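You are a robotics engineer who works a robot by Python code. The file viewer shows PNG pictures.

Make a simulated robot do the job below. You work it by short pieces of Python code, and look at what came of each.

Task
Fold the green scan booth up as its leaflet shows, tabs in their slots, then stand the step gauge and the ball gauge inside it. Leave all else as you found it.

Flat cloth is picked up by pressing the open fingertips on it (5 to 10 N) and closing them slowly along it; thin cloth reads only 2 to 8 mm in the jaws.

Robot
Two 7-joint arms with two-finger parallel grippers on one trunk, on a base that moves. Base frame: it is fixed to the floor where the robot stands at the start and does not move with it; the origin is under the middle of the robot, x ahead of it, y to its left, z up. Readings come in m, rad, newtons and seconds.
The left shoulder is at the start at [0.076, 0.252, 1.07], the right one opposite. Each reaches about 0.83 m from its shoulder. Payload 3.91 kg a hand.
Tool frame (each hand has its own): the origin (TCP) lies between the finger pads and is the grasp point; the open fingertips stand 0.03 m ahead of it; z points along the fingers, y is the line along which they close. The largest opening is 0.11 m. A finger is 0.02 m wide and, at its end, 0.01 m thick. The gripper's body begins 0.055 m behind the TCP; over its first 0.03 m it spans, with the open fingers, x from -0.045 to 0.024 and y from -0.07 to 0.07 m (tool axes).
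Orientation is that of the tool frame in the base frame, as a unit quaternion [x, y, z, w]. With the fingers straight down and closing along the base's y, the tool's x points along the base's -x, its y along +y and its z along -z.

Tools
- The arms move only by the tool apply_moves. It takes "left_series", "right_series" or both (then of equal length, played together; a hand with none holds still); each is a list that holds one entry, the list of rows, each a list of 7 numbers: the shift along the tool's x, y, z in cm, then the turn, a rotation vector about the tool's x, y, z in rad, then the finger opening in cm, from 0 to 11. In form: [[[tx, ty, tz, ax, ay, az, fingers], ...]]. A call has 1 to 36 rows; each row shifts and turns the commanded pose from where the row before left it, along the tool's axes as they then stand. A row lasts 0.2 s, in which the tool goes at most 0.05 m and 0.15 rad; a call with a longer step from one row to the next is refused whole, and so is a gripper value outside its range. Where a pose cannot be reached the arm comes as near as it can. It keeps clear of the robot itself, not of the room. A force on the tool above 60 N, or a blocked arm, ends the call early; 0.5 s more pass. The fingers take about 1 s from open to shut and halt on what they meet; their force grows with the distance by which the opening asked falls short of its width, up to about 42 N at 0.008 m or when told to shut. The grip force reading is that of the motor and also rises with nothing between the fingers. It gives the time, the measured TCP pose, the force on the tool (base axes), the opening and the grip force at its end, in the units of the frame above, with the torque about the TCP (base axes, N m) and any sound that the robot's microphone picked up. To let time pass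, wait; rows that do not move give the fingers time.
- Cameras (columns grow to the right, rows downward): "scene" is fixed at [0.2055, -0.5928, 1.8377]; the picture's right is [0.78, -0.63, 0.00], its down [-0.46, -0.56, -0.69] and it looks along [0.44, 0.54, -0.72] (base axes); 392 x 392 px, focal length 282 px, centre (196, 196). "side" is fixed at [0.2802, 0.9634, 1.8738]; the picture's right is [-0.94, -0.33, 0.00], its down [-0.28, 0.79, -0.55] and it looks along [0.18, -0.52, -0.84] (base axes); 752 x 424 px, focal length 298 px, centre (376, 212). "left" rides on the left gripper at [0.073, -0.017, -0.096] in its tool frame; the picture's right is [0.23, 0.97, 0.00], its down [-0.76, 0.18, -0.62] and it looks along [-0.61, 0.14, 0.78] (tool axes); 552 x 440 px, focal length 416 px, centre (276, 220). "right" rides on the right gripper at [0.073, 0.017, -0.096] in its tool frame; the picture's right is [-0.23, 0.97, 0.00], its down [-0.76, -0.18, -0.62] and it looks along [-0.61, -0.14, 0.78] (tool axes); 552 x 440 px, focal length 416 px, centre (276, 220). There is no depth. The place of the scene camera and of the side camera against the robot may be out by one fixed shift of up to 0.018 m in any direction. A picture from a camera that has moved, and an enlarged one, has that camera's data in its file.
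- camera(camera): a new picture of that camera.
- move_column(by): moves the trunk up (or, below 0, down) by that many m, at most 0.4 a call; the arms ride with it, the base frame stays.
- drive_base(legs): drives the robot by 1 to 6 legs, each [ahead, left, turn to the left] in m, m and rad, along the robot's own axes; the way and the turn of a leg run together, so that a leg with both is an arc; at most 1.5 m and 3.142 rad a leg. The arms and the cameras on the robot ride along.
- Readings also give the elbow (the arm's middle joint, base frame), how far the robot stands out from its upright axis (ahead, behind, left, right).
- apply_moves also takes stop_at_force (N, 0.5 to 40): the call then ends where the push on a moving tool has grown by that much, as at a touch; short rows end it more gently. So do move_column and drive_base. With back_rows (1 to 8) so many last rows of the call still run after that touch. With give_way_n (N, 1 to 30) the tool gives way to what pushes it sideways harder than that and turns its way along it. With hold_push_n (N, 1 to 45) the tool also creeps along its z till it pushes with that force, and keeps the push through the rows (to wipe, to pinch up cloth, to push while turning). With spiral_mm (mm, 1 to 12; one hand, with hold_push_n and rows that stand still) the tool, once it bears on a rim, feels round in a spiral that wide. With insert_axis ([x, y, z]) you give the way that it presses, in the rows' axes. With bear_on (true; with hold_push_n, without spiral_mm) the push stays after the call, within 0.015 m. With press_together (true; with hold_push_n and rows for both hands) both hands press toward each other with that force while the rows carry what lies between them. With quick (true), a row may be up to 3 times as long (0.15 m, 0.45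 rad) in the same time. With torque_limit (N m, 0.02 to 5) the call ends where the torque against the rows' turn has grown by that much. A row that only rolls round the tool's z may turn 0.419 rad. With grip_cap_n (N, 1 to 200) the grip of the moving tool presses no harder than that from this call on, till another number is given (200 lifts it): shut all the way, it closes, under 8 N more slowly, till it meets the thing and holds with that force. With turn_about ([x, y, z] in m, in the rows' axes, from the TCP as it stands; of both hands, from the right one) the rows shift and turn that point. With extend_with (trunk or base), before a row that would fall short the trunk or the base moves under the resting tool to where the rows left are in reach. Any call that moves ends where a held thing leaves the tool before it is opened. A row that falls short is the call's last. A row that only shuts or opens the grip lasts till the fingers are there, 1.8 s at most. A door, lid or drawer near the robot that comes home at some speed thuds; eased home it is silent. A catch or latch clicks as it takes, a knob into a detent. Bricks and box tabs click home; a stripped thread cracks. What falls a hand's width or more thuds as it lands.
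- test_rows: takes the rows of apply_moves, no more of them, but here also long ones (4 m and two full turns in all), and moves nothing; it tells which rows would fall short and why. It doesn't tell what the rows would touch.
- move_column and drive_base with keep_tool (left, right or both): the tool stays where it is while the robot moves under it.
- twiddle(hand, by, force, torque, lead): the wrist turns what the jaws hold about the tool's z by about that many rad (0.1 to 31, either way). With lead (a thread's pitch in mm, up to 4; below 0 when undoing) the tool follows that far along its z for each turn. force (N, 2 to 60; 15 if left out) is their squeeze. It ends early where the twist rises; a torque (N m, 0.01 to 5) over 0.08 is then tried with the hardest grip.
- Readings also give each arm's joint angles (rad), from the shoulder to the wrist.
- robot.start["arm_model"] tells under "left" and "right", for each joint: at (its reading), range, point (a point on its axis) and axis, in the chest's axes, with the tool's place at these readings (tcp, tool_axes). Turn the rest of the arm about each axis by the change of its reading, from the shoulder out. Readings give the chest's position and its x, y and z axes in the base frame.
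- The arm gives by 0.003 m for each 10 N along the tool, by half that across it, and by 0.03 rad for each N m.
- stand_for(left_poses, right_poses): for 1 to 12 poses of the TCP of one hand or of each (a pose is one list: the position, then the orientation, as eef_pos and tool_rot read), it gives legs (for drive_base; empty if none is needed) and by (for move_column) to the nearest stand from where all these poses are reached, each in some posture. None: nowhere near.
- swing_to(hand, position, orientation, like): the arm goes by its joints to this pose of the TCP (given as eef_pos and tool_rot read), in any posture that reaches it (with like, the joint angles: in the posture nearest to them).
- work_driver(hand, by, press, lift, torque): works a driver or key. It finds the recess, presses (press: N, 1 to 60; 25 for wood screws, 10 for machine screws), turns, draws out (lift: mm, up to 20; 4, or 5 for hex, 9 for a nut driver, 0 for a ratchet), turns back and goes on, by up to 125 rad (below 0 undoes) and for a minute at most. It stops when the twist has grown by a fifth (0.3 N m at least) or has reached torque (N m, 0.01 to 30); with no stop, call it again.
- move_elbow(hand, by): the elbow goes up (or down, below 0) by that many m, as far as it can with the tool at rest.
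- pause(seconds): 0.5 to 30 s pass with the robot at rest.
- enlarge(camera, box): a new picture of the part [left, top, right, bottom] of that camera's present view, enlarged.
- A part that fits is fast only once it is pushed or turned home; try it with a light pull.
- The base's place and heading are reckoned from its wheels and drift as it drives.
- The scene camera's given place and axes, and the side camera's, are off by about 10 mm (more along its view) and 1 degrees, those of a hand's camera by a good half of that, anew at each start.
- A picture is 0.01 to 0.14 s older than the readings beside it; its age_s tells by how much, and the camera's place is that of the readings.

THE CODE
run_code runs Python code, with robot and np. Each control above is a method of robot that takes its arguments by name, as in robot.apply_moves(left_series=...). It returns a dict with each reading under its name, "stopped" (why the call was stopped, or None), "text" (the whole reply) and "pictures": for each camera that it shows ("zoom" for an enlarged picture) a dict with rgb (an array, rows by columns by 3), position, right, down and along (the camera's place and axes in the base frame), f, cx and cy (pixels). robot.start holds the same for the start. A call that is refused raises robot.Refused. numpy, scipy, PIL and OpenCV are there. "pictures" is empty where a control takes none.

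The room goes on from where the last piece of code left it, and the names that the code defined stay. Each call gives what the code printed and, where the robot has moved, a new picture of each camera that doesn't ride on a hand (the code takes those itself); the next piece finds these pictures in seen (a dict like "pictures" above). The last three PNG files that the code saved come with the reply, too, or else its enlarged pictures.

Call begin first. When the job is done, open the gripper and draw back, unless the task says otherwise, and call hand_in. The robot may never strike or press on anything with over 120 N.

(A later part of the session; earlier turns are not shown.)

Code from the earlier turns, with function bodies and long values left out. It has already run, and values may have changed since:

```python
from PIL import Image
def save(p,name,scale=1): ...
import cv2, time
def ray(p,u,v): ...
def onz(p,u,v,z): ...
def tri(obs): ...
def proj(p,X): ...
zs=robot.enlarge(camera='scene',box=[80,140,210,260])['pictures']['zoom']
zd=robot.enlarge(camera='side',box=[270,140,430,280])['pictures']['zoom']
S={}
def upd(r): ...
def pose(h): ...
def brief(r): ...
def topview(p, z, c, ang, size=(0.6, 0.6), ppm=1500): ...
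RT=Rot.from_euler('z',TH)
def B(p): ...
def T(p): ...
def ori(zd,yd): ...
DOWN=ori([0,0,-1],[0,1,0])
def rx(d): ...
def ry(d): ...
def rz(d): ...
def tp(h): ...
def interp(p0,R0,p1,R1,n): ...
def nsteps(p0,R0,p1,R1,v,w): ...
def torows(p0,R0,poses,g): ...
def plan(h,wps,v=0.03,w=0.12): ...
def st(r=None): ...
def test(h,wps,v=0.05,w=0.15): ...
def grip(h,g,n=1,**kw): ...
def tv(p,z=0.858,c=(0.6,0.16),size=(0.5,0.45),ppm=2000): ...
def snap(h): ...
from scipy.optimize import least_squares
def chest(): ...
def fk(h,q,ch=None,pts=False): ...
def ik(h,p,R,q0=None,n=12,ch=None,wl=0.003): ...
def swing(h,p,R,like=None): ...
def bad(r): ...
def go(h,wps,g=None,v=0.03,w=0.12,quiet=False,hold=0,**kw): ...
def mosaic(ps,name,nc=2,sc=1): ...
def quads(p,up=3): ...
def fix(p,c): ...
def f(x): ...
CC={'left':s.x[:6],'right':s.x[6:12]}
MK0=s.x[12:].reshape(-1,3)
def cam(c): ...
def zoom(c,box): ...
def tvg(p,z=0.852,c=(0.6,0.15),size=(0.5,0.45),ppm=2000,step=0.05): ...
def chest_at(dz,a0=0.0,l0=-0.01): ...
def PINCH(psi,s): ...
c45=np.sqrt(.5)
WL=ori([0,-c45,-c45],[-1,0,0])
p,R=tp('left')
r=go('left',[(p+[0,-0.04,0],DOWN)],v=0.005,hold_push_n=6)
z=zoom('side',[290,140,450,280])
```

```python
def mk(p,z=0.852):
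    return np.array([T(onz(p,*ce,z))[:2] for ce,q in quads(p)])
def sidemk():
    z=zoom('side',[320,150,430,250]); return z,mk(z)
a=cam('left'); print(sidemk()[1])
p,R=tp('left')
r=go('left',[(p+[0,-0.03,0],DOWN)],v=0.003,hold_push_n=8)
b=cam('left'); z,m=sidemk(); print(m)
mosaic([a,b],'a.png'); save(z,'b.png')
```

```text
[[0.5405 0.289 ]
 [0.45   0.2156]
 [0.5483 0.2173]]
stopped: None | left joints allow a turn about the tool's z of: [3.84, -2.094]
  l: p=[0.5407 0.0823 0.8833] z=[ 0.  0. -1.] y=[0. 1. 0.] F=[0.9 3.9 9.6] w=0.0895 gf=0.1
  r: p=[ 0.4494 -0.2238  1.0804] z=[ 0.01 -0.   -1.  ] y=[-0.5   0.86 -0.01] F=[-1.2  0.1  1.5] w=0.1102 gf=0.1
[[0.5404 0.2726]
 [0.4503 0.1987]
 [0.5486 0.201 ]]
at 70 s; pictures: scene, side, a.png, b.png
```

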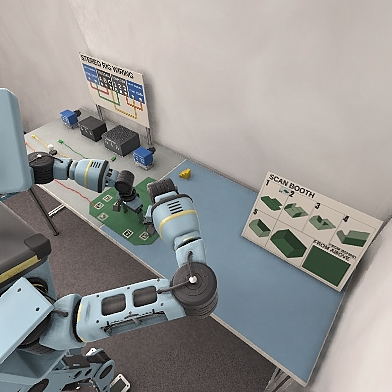

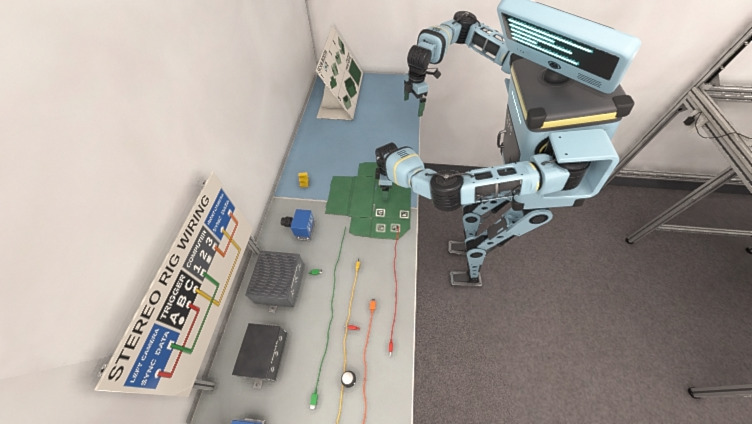

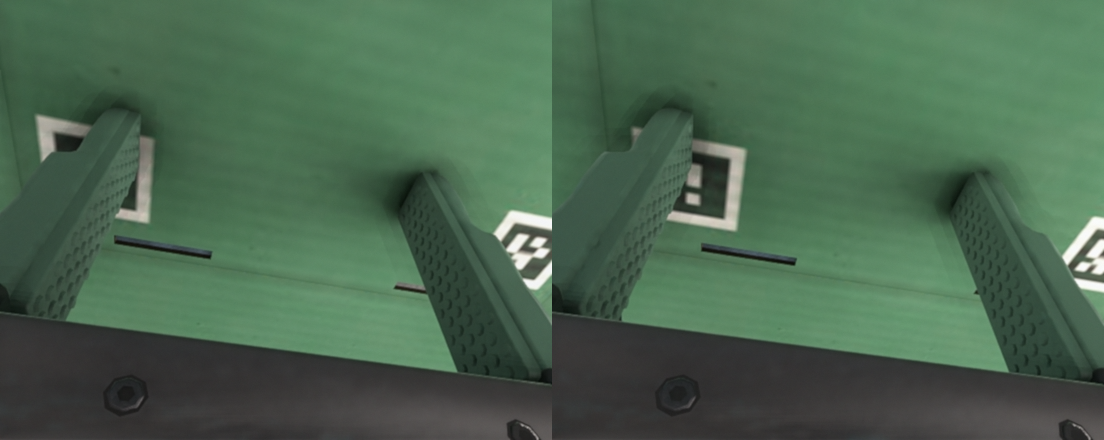

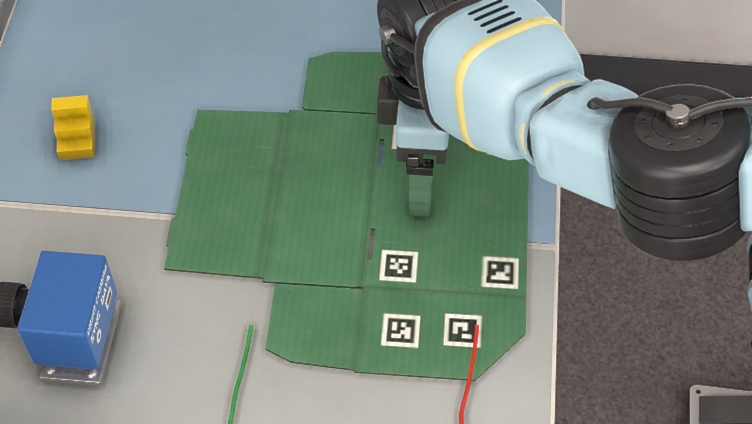

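```python
def drag(h,start,d,F=10,R=DOWN,g=None,v=0.005):
    p,_=tp(h)
    go(h,[([p[0],p[1],0.895],R),([start[0],start[1],0.895],R),([start[0],start[1],0.885],R)],g=g,quiet=True)
    p,_=tp(h);go(h,[(p,R)],hold=3,hold_push_n=F,quiet=True)
    p,_=tp(h);return go(h,[(p+[d[0],d[1],0],R)],v=v,hold_push_n=F)
drag('left',(0.555,0.15),(0,-0.12),F=12,g=7)
z,m=sidemk(); print(m); save(z,'b.png')
```

```text
stopped: None | left joints allow a turn about the tool's z of: [3.84, -2.094]
  l: p=[0.5561 0.0286 0.8821] z=[ 0. -0. -1.] y=[ 0.  1. -0.] F=[ 0.3  3.5 12.5] w=0.0694 gf=0.1
  r: p=[ 0.4486 -0.2247  1.0821] z=[ 0.01 -0.   -1.  ] y=[-0.5   0.86 -0.01] F=[0.4 0.2 1.7] w=0.1102 gf=0.0
[[0.5389 0.2063]
 [0.4815 0.1993]
 [0.4508 0.1303]
 [0.549  0.1352]]
at 77 s; pictures: scene, side, b.png
```

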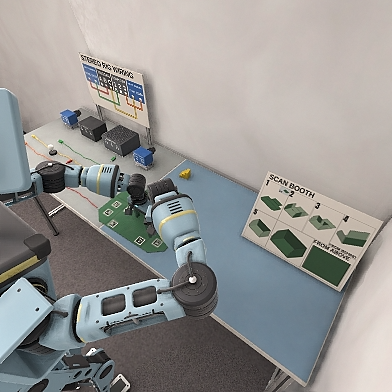

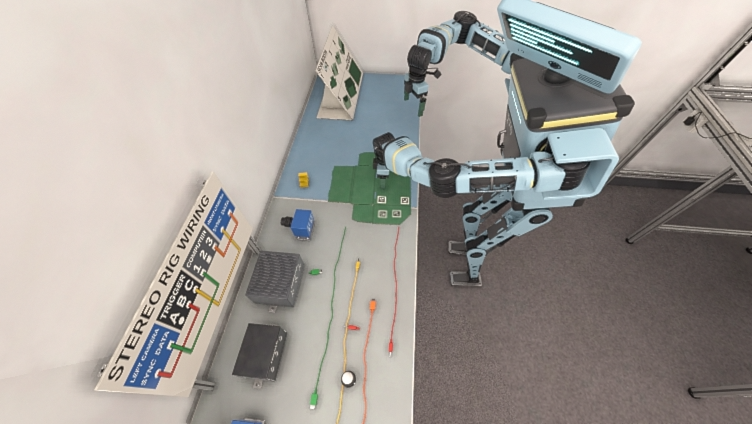

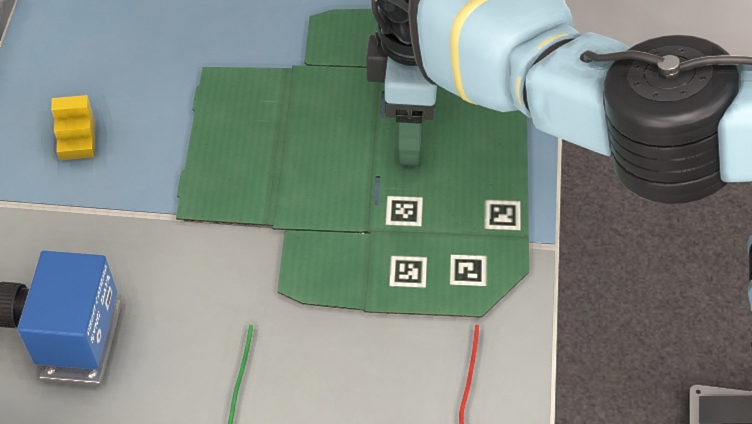

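```python
go('right',[([0.42,-0.30,1.10],rz(30)*DOWN)],quiet=True)
drag('left',(0.575,0.07),(-0.115,-0.10),F=12,g=9)
p,_=tp('left')
go('left',[([p[0],p[1],0.93],DOWN),([0.38,0.02,1.10],DOWN)],g=11,quiet=True)
p=cam('left'); print(mk(p)); Image.fromarray(tvg(p,c=(0.54,0.0))).save('a.png')
```

```text
stopped: None | left joints allow a turn about the tool's z of: [4.189, -1.745]
  l: p=[ 0.4609 -0.0282  0.8822] z=[ 0.01 -0.   -1.  ] y=[-0.  1. -0.] F=[ 3.7  4.1 14. ] w=0.0904 gf=0.0
  r: p=[ 0.4207 -0.2992  1.0986] z=[-0.  0. -1.] y=[-0.5   0.86  0.  ] F=[0.4 0.4 0.7] w=0.1102 gf=0.0
[[0.4511 0.1292]
 [0.4625 0.058 ]
 [0.394  0.1215]]
at 90 s; pictures: scene, side, a.png
```

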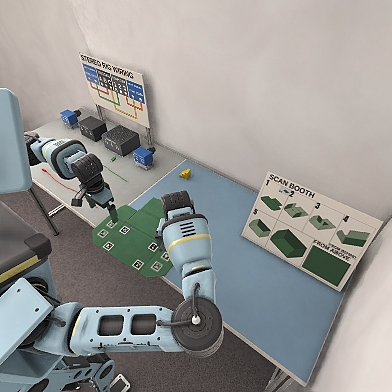

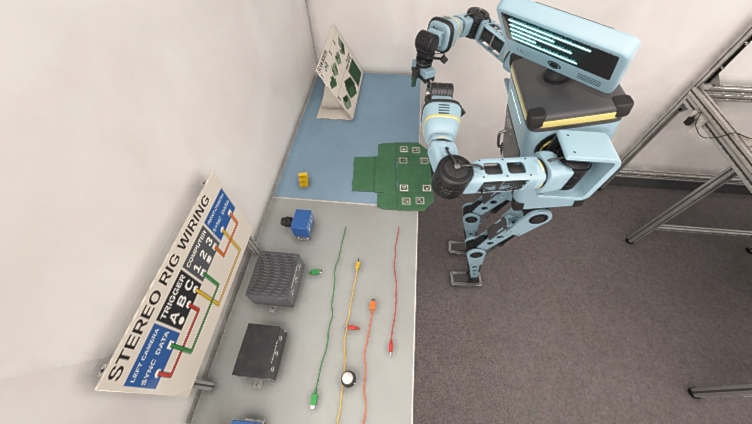

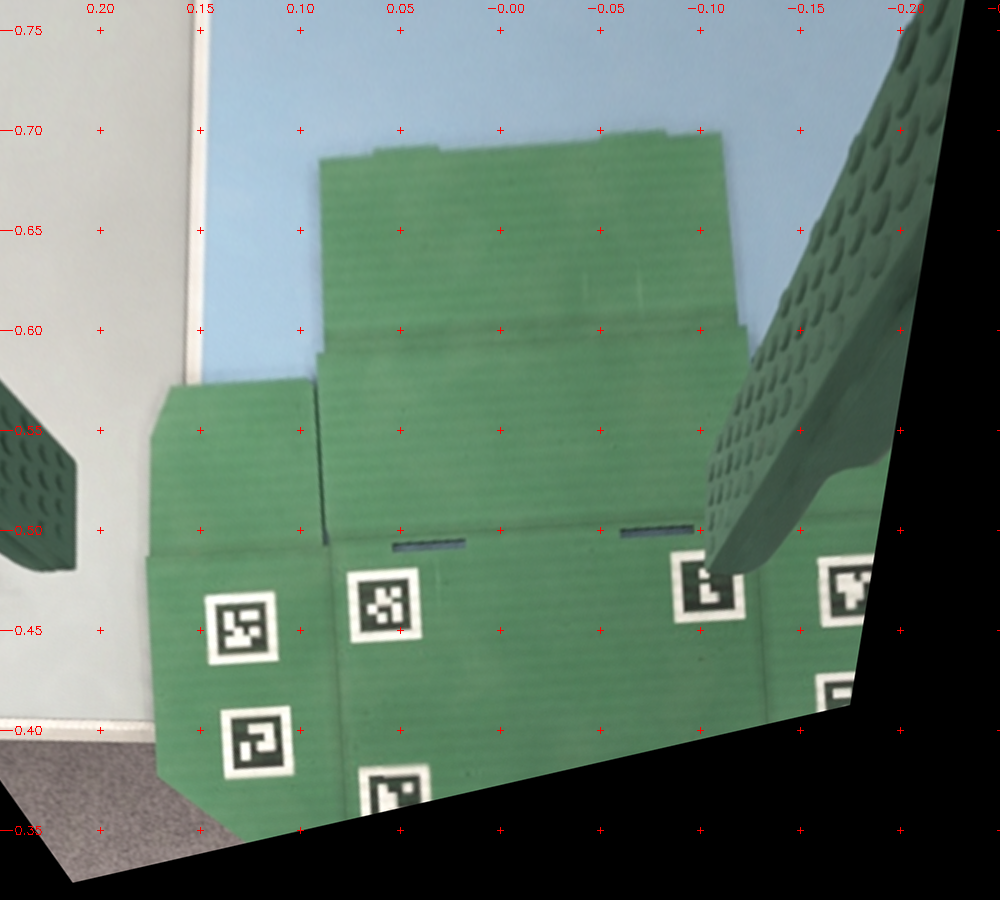

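```python
R0b=rz(-0.67);O0=np.array([0.590,0.150,0.852])
MB=R0b.inv().apply(MK0[:7]-O0); MB[:,2]=0; print(MB)
# calibrate fixed cameras from start pictures
def calib_fixed(pics,worlds):
    ob=[]
    for p,W in zip(pics,worlds):
        for ce,q in quads(p):
            X=T(onz(p,*ce,0.852));d=np.linalg.norm(W-X,axis=1)
            if d.min()<0.025: ob.append((p,W[d.argmin()],ce))
    s=least_squares(lambda c:np.r_[np.concatenate([proj(fix(p,c),B(X))-ce for p,X,ce in ob]),c/np.array([.012]*3+[.012]*3)],np.zeros(6))
    print(len(ob),s.x,np.abs(s.fun[:-6]).max()); return s.x
def fitblank(p,O,ang,ids=(1,2,3,5),tol=0.02):
    m=mk(p);W=(rz(ang).apply(MB)+O)[:,:2];pr=[]
    for x in m:
        d=np.linalg.norm(W-x,axis=1)
        if d.min()<tol and d.argmin() in ids: pr.append((d.argmin(),x))
    s=least_squares(lambda v:np.concatenate([rz(v[2]).apply(MB[i])[:2]+v[:2]-x for i,x in pr]),[O[0],O[1],ang])
    print('fit',len(pr),s.x,np.abs(s.fun).max()); return np.r_[s.x[:2],0.852],s.x[2]
pr_=cam('right')
go('right',[([0.37,-0.10,1.10],rz(10)*DOWN)],quiet=True); pr_=cam('right')
O,ANG=fitblank(p,np.array([0.50,-0.02,0.852]),3.7,ids=range(7))
O,ANG=fitblank(pr_,O,ANG,ids=range(7))
go('right',[([0.42,-0.30,1.10],rz(30)*DOWN)],quiet=True)
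W1=rz(ANG).apply(MB)+O
CC['side']=calib_fixed([zd,zoom('side',[340,130,440,230])],[MK0[:7],W1])
CC['scene']=calib_fixed([zs,zoom('scene',[85,190,185,290])],[MK0[:7],W1])
def BL(p): return rz(ANG).apply(np.array(p,float))+O
def BLi(p): return rz(-ANG).apply(np.array(p,float)-O)
RP=rz(ANG)*PINCH(-20,1)
for pp in (BL([-0.147,0.04,-0.001]),BL([-0.147,0.04,-0.001])-RP.apply([0,0,0.06]),BL([-0.147,0.04,0.15])-RP.apply([0,0,0.06])):
    print(pp)
    for m,q,e in ik('left',pp,RP,n=6)[:3]: print(round(m,2),q.round(2),fk('left',q,pts=True)[[3,5]].round(2).tolist())
```

```text
[[-0.0403  0.153   0.    ]
 [-0.0333  0.0809  0.    ]
 [-0.0334 -0.081   0.    ]
 [-0.1312  0.0808  0.    ]
 [-0.0978 -0.1489  0.    ]
 [-0.1313 -0.0811  0.    ]
 [-0.0406 -0.1537  0.    ]]
fit 2 [ 0.5008 -0.0209  3.5172] 0.00017615371978222522
fit 3 [ 0.5002 -0.0193  3.6893] 0.00024170409756482658
11 [-0.0111 -0.0046 -0.0059 -0.0004  0.0027  0.0187] 0.8520377062572493
11 [ 0.003   0.009  -0.0242  0.0042  0.0097  0.0131] 0.9714042951007968
[0.351  0.0111 0.851 ]
0.64 [ 0.08  0.24 -0.91  1.8  -1.66 -0.65  0.11] [[-0.01, 0.31, 0.9], [0.17, 0.06, 0.85]]
0.22 [-0.25 -0.18 -0.43  1.8   0.13  0.19 -2.05] [[-0.11, 0.18, 0.93], [0.17, 0.06, 0.85]]
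0.03 [ 0.58  0.42 -1.52  1.8   1.85  1.19 -2.97] [[0.13, 0.36, 0.93], [0.17, 0.06, 0.85]]
[0.2934 0.028  0.851 ]
0.31 [-0.4  -0.09 -0.47  1.9   0.19  0.27 -2.09] [[-0.15, 0.21, 0.95], [0.11, 0.08, 0.85]]
0.0 [ 0.33  0.47 -1.4   1.9   1.66  1.12 -3.  ] [[0.06, 0.38, 0.92], [0.11, 0.08, 0.85]]
[0.2934 0.028  1.002 ]
0.14 [-0.23  0.15 -0.82  2.38 -1.2  -0.54 -0.72] [[-0.11, 0.28, 0.93], [0.11, 0.08, 1.0]]
0.06 [-0.63 -0.34 -0.54  2.38 -2.41  0.2   0.23] [[-0.19, 0.13, 1.01], [0.11, 0.08, 1.0]]
at 95 s; pictures: scene, side, 098_zoom.png, 099_zoom.png
```

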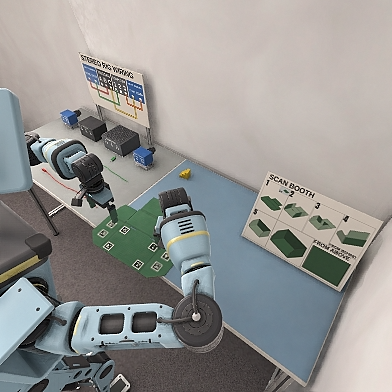

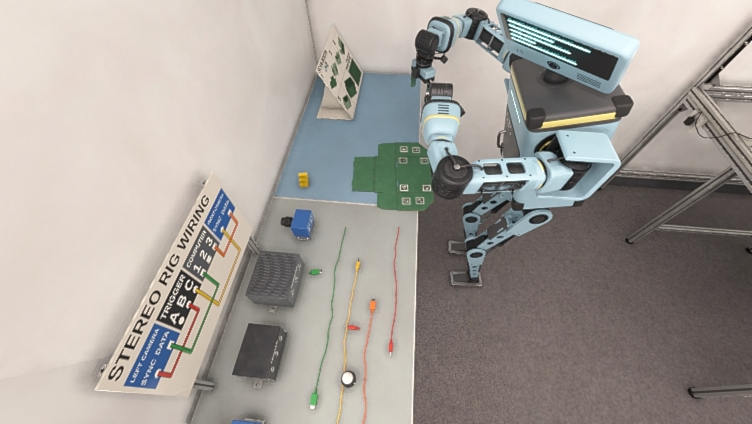

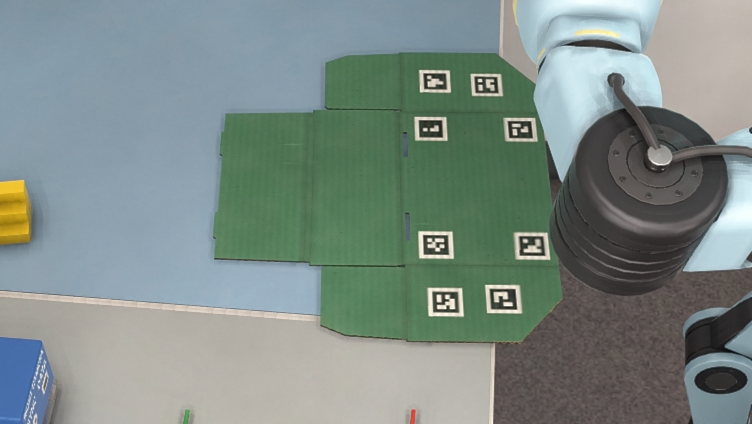

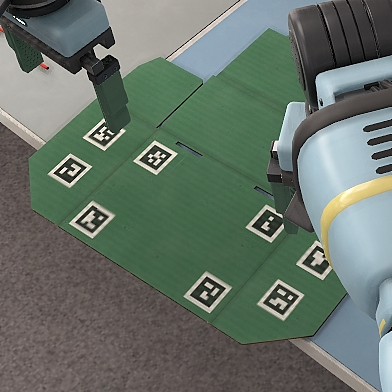

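```python
r=upd(robot.drive_base(legs=[[-0.09,-0.015,0]])); st(r); print(S['robot x, y, heading'])
RP=rz(ANG)*PINCH(-28,1)
PP=BL([-0.147,0.035,-0.001]); pre=PP-RP.apply([0,0,0.07])
hi=pre+[-0.01,0.10,0.12]
for pp in (PP,pre,hi):
    print(pp)
    for m,q,e in ik('left',pp,RP,n=8)[:3]: print(round(m,2),q.round(2),fk('left',q,pts=True)[[3,5]].round(2).tolist())
print(S['left_joint angles'])
test('left',[(hi,RP),(pre,RP),(PP,RP)])
```

```text
stopped: None | 
  l: p=[0.2914 0.0061 1.0963] z=[-0.01  0.   -1.  ] y=[0. 1. 0.] F=[-0.2 -0.1 -0.3] w=0.11 gf=0.0
  r: p=[ 0.334  -0.3063  1.1039] z=[-0.   -0.01 -1.  ] y=[-0.51  0.86 -0.01] F=[ 0.1 -0.  -0.2] w=0.1102 gf=0.1
[-0.0834, -0.0326, 0.241]
[0.3513 0.0062 0.851 ]
0.8 [ 0.5   0.4  -1.15  1.67 -1.38 -0.67  0.25] [[0.03, 0.34, 0.93], [0.18, 0.08, 0.85]]
0.72 [ 0.36  0.32 -0.94  1.67 -1.48 -0.51  0.21] [[-0.01, 0.32, 0.91], [0.18, 0.08, 0.85]]
0.36 [ 0.06 -0.04 -0.43  1.67 -0.22  0.06 -1.47] [[-0.1, 0.21, 0.9], [0.18, 0.08, 0.85]]
[0.2875 0.035  0.851 ]
0.68 [ 0.28  0.49 -1.05  1.83 -1.5  -0.65  0.24] [[-0.04, 0.37, 0.92], [0.11, 0.11, 0.85]]
0.44 [-0.13  0.04 -0.42  1.83 -0.18  0.1  -1.51] [[-0.16, 0.24, 0.91], [0.11, 0.11, 0.85]]
0.18 [ 0.65  0.58 -1.52  1.83  1.83  1.   -2.82] [[0.05, 0.4, 0.96], [0.11, 0.11, 0.85]]
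[0.2775 0.135  0.971 ]
0.19 [-0.26  0.04 -0.11  2.32 -2.23  0.4   0.68] [[-0.2, 0.25, 0.93], [0.1, 0.21, 0.97]]
0.19 [ 0.15  0.83 -0.79  2.33 -1.07 -0.6  -0.05] [[-0.07, 0.47, 0.99], [0.1, 0.21, 0.97]]
0.19 [-0.15  0.47 -0.38  2.33 -0.49 -0.25 -0.85] [[-0.15, 0.38, 0.94], [0.1, 0.21, 0.97]]
[1.84, 0.298, -1.415, 1.871, 1.639, -1.723, 1.576]
every row is in reach
at 96 s; pictures: scene, side
```

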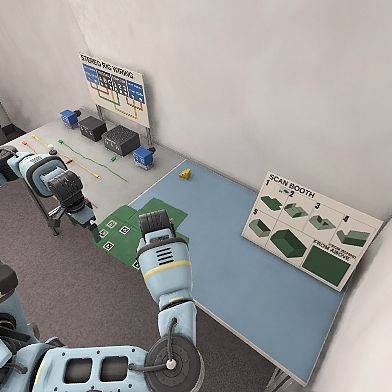

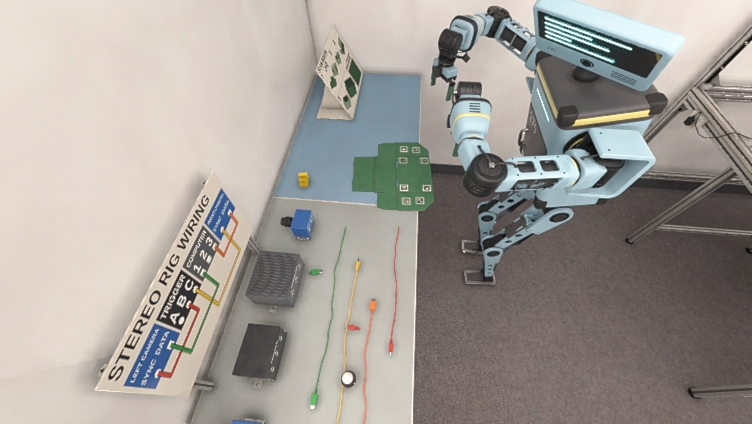

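```python
p=cam('left'); O,ANG=fitblank(p,O,ANG,ids=range(7))
RP=rz(ANG)*PINCH(-28,1)
PP=BL([-0.147,0.035,-0.001]); pre=PP-RP.apply([0,0,0.07]); hi=pre+[-0.01,0.10,0.12]
r=go('left',[(hi,RP)],g=4); print(S['left_joint angles'])
if not bad(r): go('left',[(pre,RP)]); print(S['left_joint angles'],T(S['left_elbow']))
save(cam('left'),'a.png',1.5)
```

```text
fit 4 [ 0.5033 -0.0198  3.6637] 0.00041436016097273765
stopped: None | left joints allow a turn about the tool's z of: [3.491, -2.618]
  l: p=[0.2802 0.1342 0.9715] z=[ 0.91 -0.42  0.  ] y=[-0.01  0.    1.  ] F=[ 0.3 -0.4  0. ] w=0.0398 gf=0.2
  r: p=[ 0.3334 -0.3069  1.1052] z=[-0.   -0.01 -1.  ] y=[-0.51  0.86 -0.01] F=[ 0.5 -0.1  0.2] w=0.1102 gf=0.0
[1.676, 0.675, -2.567, 2.321, -0.963, -1.606, 0.6]
stopped: None | left joints allow a turn about the tool's z of: [3.665, -2.618]
  l: p=[0.2889 0.033  0.8522] z=[ 0.91 -0.41 -0.  ] y=[-0. -0.  1.] F=[-0.2  0.6  0.6] w=0.0398 gf=0.0
  r: p=[ 0.3335 -0.3072  1.1052] z=[-0.   -0.01 -1.  ] y=[-0.51  0.86 -0.01] F=[-0.6 -0.1  0.6] w=0.1102 gf=0.1
[1.155, 0.452, -2.162, 1.834, -1.026, -1.449, 0.517] [0.1719 0.3597 1.0266]
at 102 s; pictures: scene, side, a.png
```

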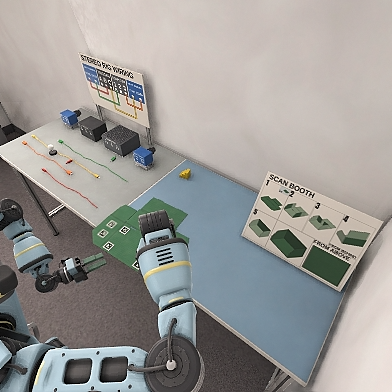

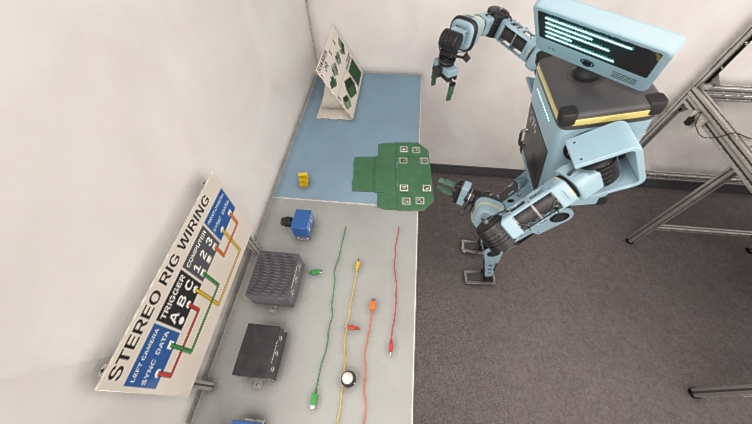

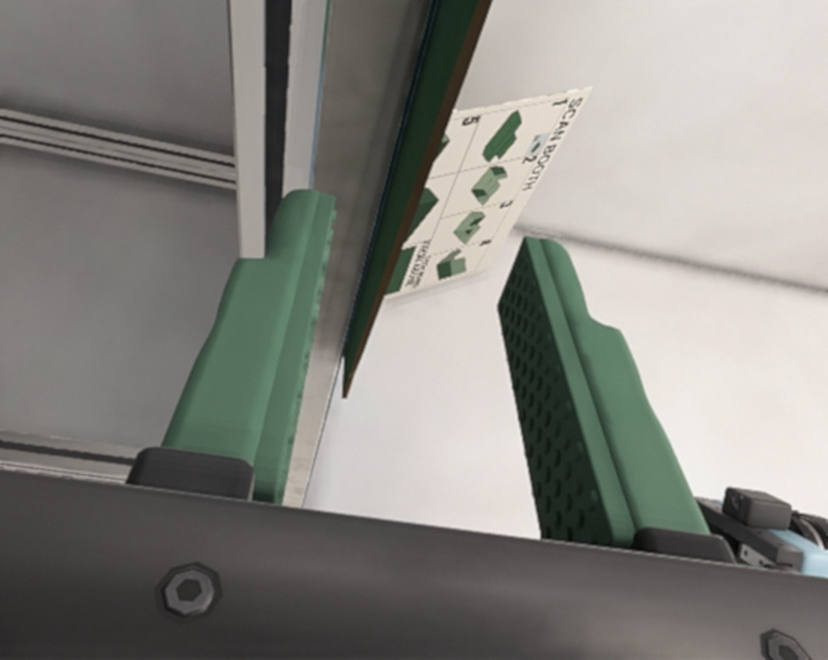

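```python
def settle(h,p,R,n=2,tol=0.0006):
    for i in range(n):
        p0,R0=tp(h)
        if np.linalg.norm(p0-p)<tol and (R0.inv()*R).magnitude()<0.006: break
        go(h,[(np.array(p),R)],quiet=True,hold=1)
PP[2]=0.8515
r=go('left',[(PP,RP)],v=0.01,stop_at_force=5); settle('left',PP,RP)
a=cam('left')
grip('left',1.0,2); r=grip('left',0,3,grip_cap_n=30); st(r)
b=cam('left'); mosaic([a,b],'a.png'); save(zoom('side',[350,130,480,230]),'b.png')
```

```text
stopped: None | left joints allow a turn about the tool's z of: [3.84, -2.618]
  l: p=[0.3578 0.0072 0.85  ] z=[ 0.91 -0.41 -0.01] y=[ 0.01 -0.    1.  ] F=[ 0.8  0.8 -0.5] w=0.0398 gf=0.2
  r: p=[ 0.3336 -0.307   1.1049] z=[-0.   -0.01 -1.  ] y=[-0.51  0.86 -0.01] F=[-0.7  0.3  0.5] w=0.1102 gf=0.0
stopped: None | left joints allow a turn about the tool's z of: [3.84, -2.618]
  l: p=[0.3542 0.0063 0.8516] z=[ 0.91 -0.41  0.01] y=[-0.01  0.    1.  ] F=[-0.7  0.1  2.6] w=0.0023 gf=26.5
  r: p=[ 0.3333 -0.307   1.1049] z=[-0.   -0.01 -1.  ] y=[-0.51  0.86 -0.01] F=[-0.1 -0.3 -0.3] w=0.1102 gf=0.0
at 109 s; pictures: scene, side, a.png, b.png
```

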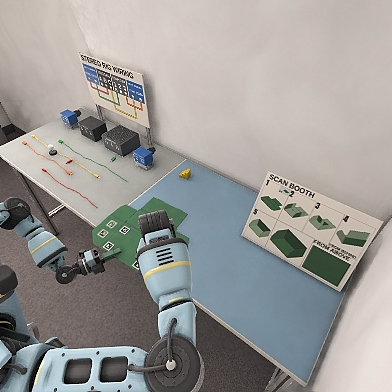

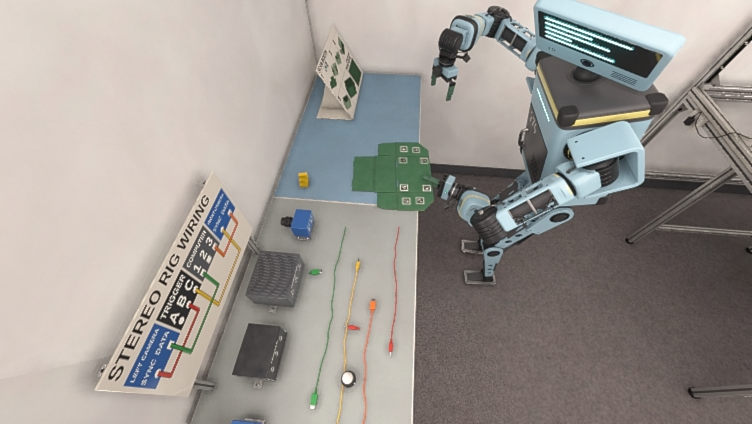

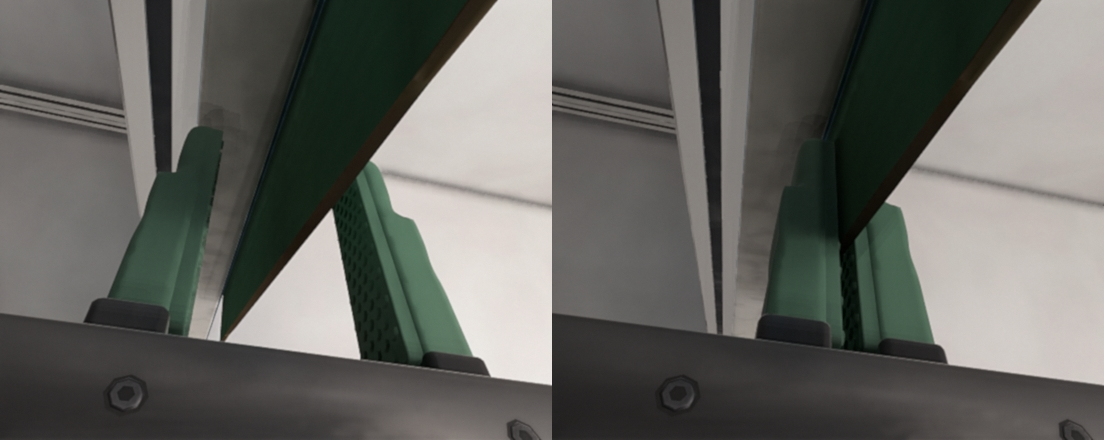

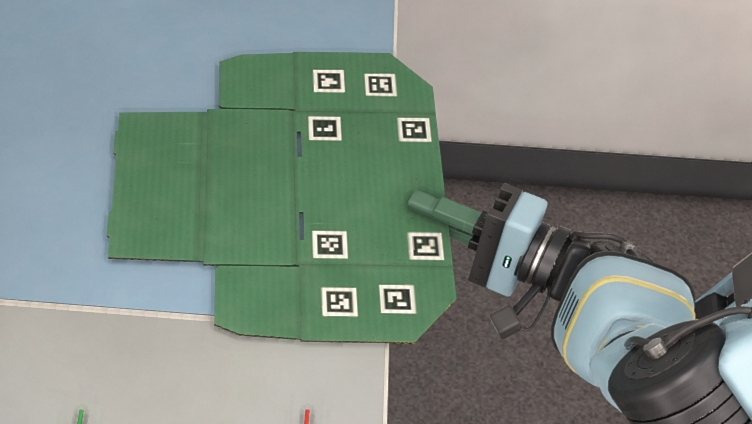

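```python
GP=(rz(-ANG).apply(tp('left')[0]-O), rz(-ANG)*tp('left')[1]); print(GP[0])
go('left',[(PP+[0,0,0.04],RP)],v=0.008)
save(cam('left'),'a.png',1.3); save(zoom('side',[350,130,480,230]),'b.png'); save(zoom('scene',[85,190,195,300]),'c.png',2)
print(S['left_wrist_torque'])
```

```text
[-0.1471  0.0355 -0.0004]
stopped: None | left joints allow a turn about the tool's z of: [3.84, -4.189]
  l: p=[0.3546 0.0052 0.8904] z=[ 0.91 -0.41 -0.01] y=[0.01 0.   1.  ] F=[0.4 1.2 0.1] w=0.0023 gf=25.5
  r: p=[ 0.3336 -0.3071  1.1047] z=[-0.   -0.01 -1.  ] y=[-0.51  0.86 -0.01] F=[-0.4 -0.7 -0.4] w=0.1102 gf=0.1
[0.01, 0.07, 0.0]
at 111 s; pictures: scene, side, a.png, b.png, c.png
```

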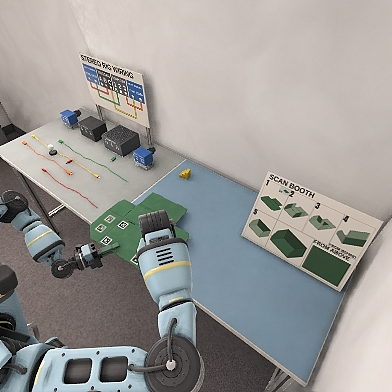

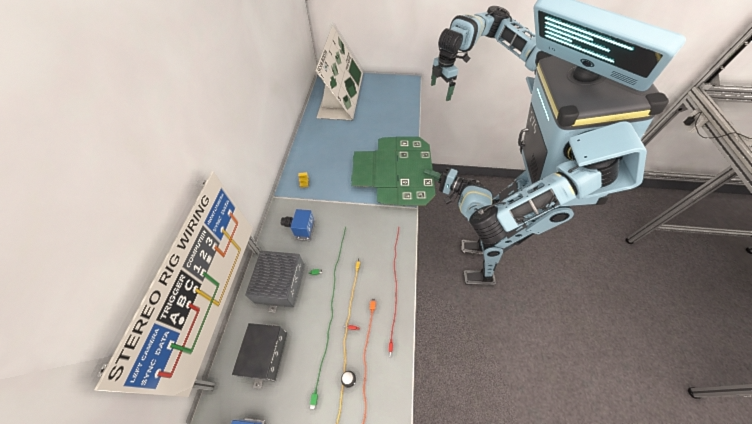

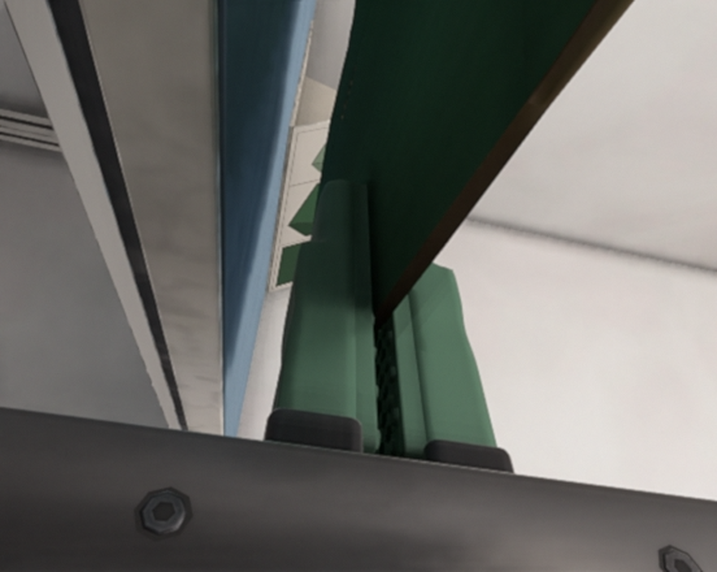

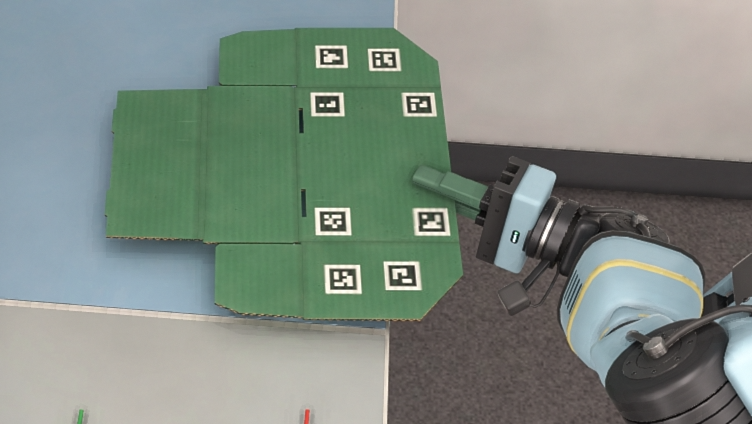

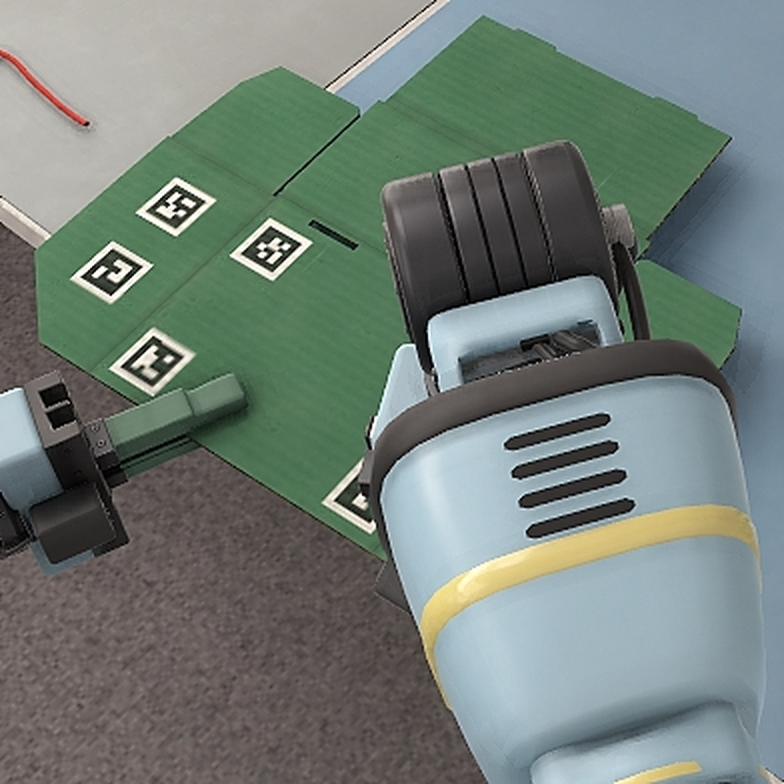

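```python
HOLD='left'
def BF():
    p,R=tp(HOLD);Rb=R*GP[1].inv();return p-Rb.apply(GP[0]),Rb
def W(p):
    o,Rb=BF();return o+Rb.apply(np.array(p,float))
def Wi(p):
    o,Rb=BF();return Rb.inv().apply(np.array(p,float)-o)
HW=0.107;HH=0.093
def sidepose(s,th,x=-0.06,r=0.063,tilt=45):
    # s=+1 left wall, -1 right wall ; pose in blank frame with finger carrying the wall at angle th
    t=np.radians(tilt);a=np.radians(th)
    zd=np.array([0,-s*np.cos(t),-np.sin(t)]);R=ori(zd,[-s,0,0]);xd=R.apply([1,0,0])
    d=np.array([0,s*np.cos(a),np.sin(a)]);n=np.array([0,s*np.sin(a),-np.cos(a)]);c=np.array([x,s*HW,-0.0015])+0.0015*n
    corner=c+HH*d+zd*(HH-r) if th<tilt else c+r*d
    k=0.01 if th<tilt+90 else -0.01
    return corner-0.03*zd-k*xd,R
def Wp(pr):
    o,Rb=BF();return (o+Rb.apply(pr[0]),Rb*pr[1])
p0,R0=Wp(sidepose(-1,0)); print(p0)
out=p0+[0,-0.045,0]; out[2]=0.882
up=out+[0,-0.02,0.10]
test('right',[(up,R0),(out,R0),(p0,R0),Wp(sidepose(-1,90)),Wp(sidepose(-1,130))])
r=go('right',[(up,R0)],g=0); print(S['right_joint angles'])
if not bad(r):
    go('right',[(out,R0)],v=0.015,stop_at_force=5)
save(cam('right'),'a.png',1.3); save(zoom('side',[350,110,480,230]),'b.png')
```

```text
[ 0.4571 -0.2312  0.878 ]
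every row is in reach
stopped: None | right joints allow a turn about the tool's z of: [1.571, -4.712]
  l: p=[0.3548 0.0053 0.8907] z=[ 0.91 -0.41 -0.01] y=[ 0.01 -0.    1.  ] F=[ 0.6  0.2 -0.7] w=0.0023 gf=26.4
  r: p=[ 0.4558 -0.2968  0.9827] z=[-0.06  0.71 -0.7 ] y=[ 1.    0.06 -0.02] F=[-0.5  1.7 -0.1] w=0.0 gf=30.9
[1.613, 0.857, -1.574, 1.171, 2.318, -1.257, 1.618]
stopped: None | right joints allow a turn about the tool's z of: [1.745, -4.538]
  l: p=[0.3546 0.0053 0.8906] z=[ 0.91 -0.41 -0.01] y=[ 0.01 -0.    1.  ] F=[-0.5  0.8 -1.1] w=0.0023 gf=26.0
  r: p=[ 0.4583 -0.2747  0.881 ] z=[-0.06  0.71 -0.7 ] y=[ 1.    0.07 -0.02] F=[ 0.   0.9 -0.3] w=0.0 gf=31.0
at 119 s; pictures: scene, side, a.png, b.png
```

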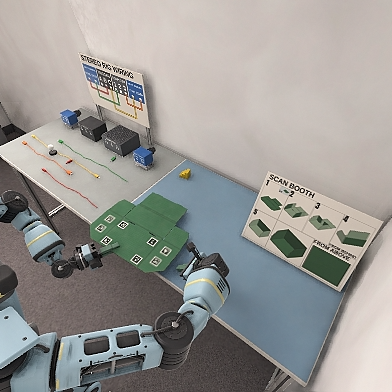

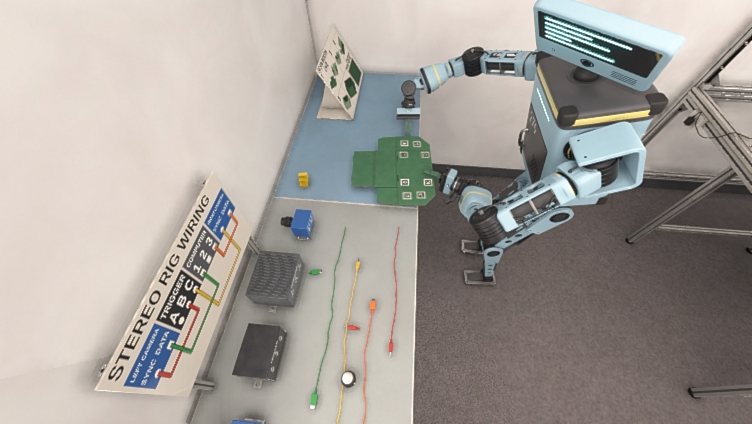

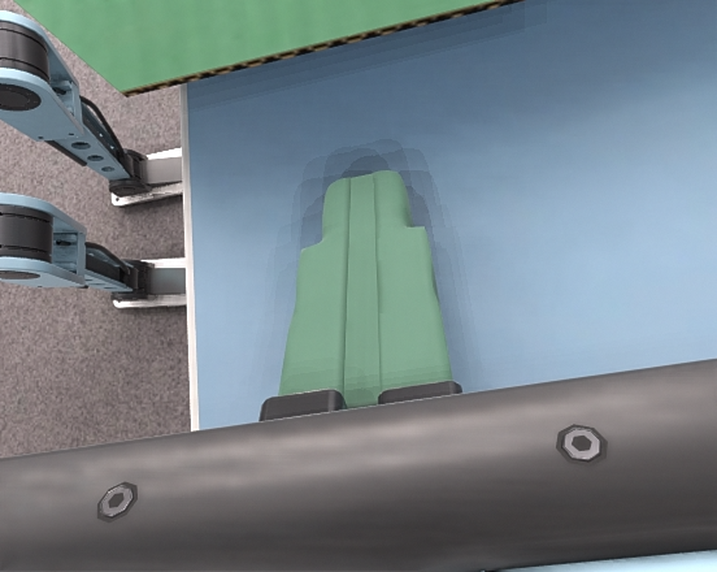

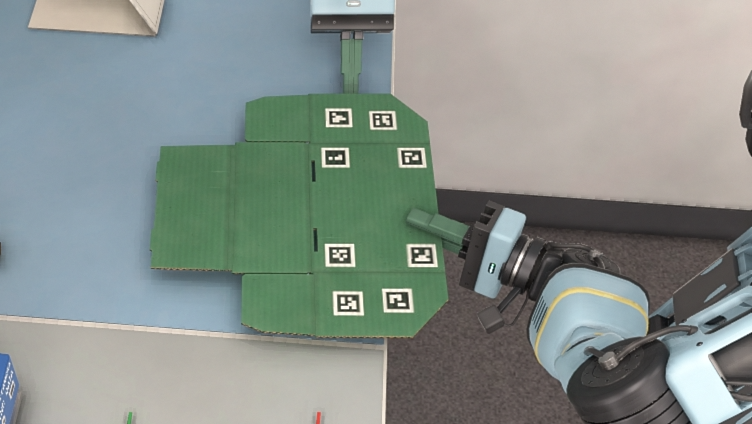

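```python
def panels(A):
    # A: wl,wr,el,er,b,t1,t2 (deg)
    P={'floor':np.array([[0,HW,0],[0,-HW,0],[-.157,-HW,0],[-.157,HW,0]])}
    for s,k in((1,'l'),(-1,'r')):
        Rw=rx(s*A.get('w'+k,0));c=np.array([0,s*HW,0])
        P['w'+k]=c+Rw.apply(np.array([[0,0,0],[-.157,0,0],[-.157,s*.042,0],[-.11,s*HH,0],[-.002,s*HH,0]]))
        Re=Rw*ry(-A.get('e'+k,0))
        P['e'+k]=c+Rw.apply([-.002,0,0])+Re.apply(np.array([[0,s*.003,0],[0,s*.091,0],[.058,s*.087,0],[.084,s*.076,0],[.084,s*.004,0]]))
    R1=ry(-A.get('b',0));P['b']=R1.apply(np.array([[0,.1075,0],[.094,.1075,0],[.094,-.1075,0],[0,-.1075,0]]))
    c1=R1.apply([.094,0,0]);R2=R1*ry(-A.get('t1',0));c2=c1+R2.apply([.008,0,0]);R3=R2*ry(-A.get('t2',0))
    P['i']=c2+R3.apply(np.array([[0,.103,0],[.090,.101,0],[.090,.073,0],[.094,.072,0],[.094,.041,0],[.090,.040,0],[.090,-.040,0],[.094,-.041,0],[.094,-.072,0],[.090,-.073,0],[.090,-.101,0],[0,-.103,0]]))
    return P
def overlay(p,A,sc=1.0,fr=None):
    im=cv2.resize(p['rgb'],None,fx=sc,fy=sc,interpolation=cv2.INTER_CUBIC);o,Rb=fr or BF()
    for k,poly in panels(A).items():
        pts=np.array([proj(p,B(o+Rb.apply(x))) for x in poly])*sc-0.5
        cv2.polylines(im,[np.clip(pts*16,-1e6,1e6).astype('i4')],True,(255,40,200),1,cv2.LINE_AA,4)
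    return im
def around(c,X,half):
    base=fix(robot.start['pictures'][c],CC[c]);u,v=proj(base,B(X))
    return zoom(c,[u-half,v-half,u+half,v+half])
def look(A=None,hs=38,hc=48):
    X=W([0.02,0,0.03]);a=around('side',X,hs);b=around('scene',X,hc)
    Image.fromarray(overlay(a,A,1.4) if A is not None else cv2.resize(a['rgb'],None,fx=1.4,fy=1.4,interpolation=cv2.INTER_CUBIC)).save('s1.png')
    Image.fromarray(overlay(b,A,2) if A is not None else cv2.resize(b['rgb'],None,fx=2,fy=2,interpolation=cv2.INTER_CUBIC)).save('s2.png')
    return a,b
def arc(h,ps,v=0.008,**kw):
    return go(h,[Wp(x) for x in ps],v=v,**kw)
pin=p0.copy();pin[2]=0.881
go('right',[(pin,R0)],v=0.008,stop_at_force=5)
r=arc('right',[sidepose(-1,t) for t in range(5,61,5)],stop_at_force=8,hold=2)
a,b=look({'wr':60}); save(cam('right'),'a.png')
```

```text
stopped: None | right joints allow a turn about the tool's z of: [1.571, -4.538]
  l: p=[0.3546 0.0053 0.8906] z=[ 0.91 -0.41 -0.01] y=[ 0.01 -0.    1.  ] F=[-0.1  0.3 -0.5] w=0.0023 gf=25.4
  r: p=[ 0.4574 -0.2302  0.8816] z=[-0.06  0.71 -0.7 ] y=[ 1.    0.07 -0.02] F=[-0.2 -0.3  0.4] w=0.0 gf=31.0
stopped: None | right joints allow a turn about the tool's z of: [1.571, -4.887]
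  l: p=[0.3541 0.0073 0.8913] z=[ 0.91 -0.41 -0.  ] y=[0.01 0.01 1.  ] F=[0.2 3.2 1. ] w=0.0024 gf=26.4
  r: p=[ 0.4542 -0.1952  0.9537] z=[-0.06  0.7  -0.71] y=[ 1.    0.06 -0.02] F=[ 0.1 -2.3 -2. ] w=0.0 gf=30.5
at 126 s; pictures: scene, side, s1.png, s2.png, a.png
```

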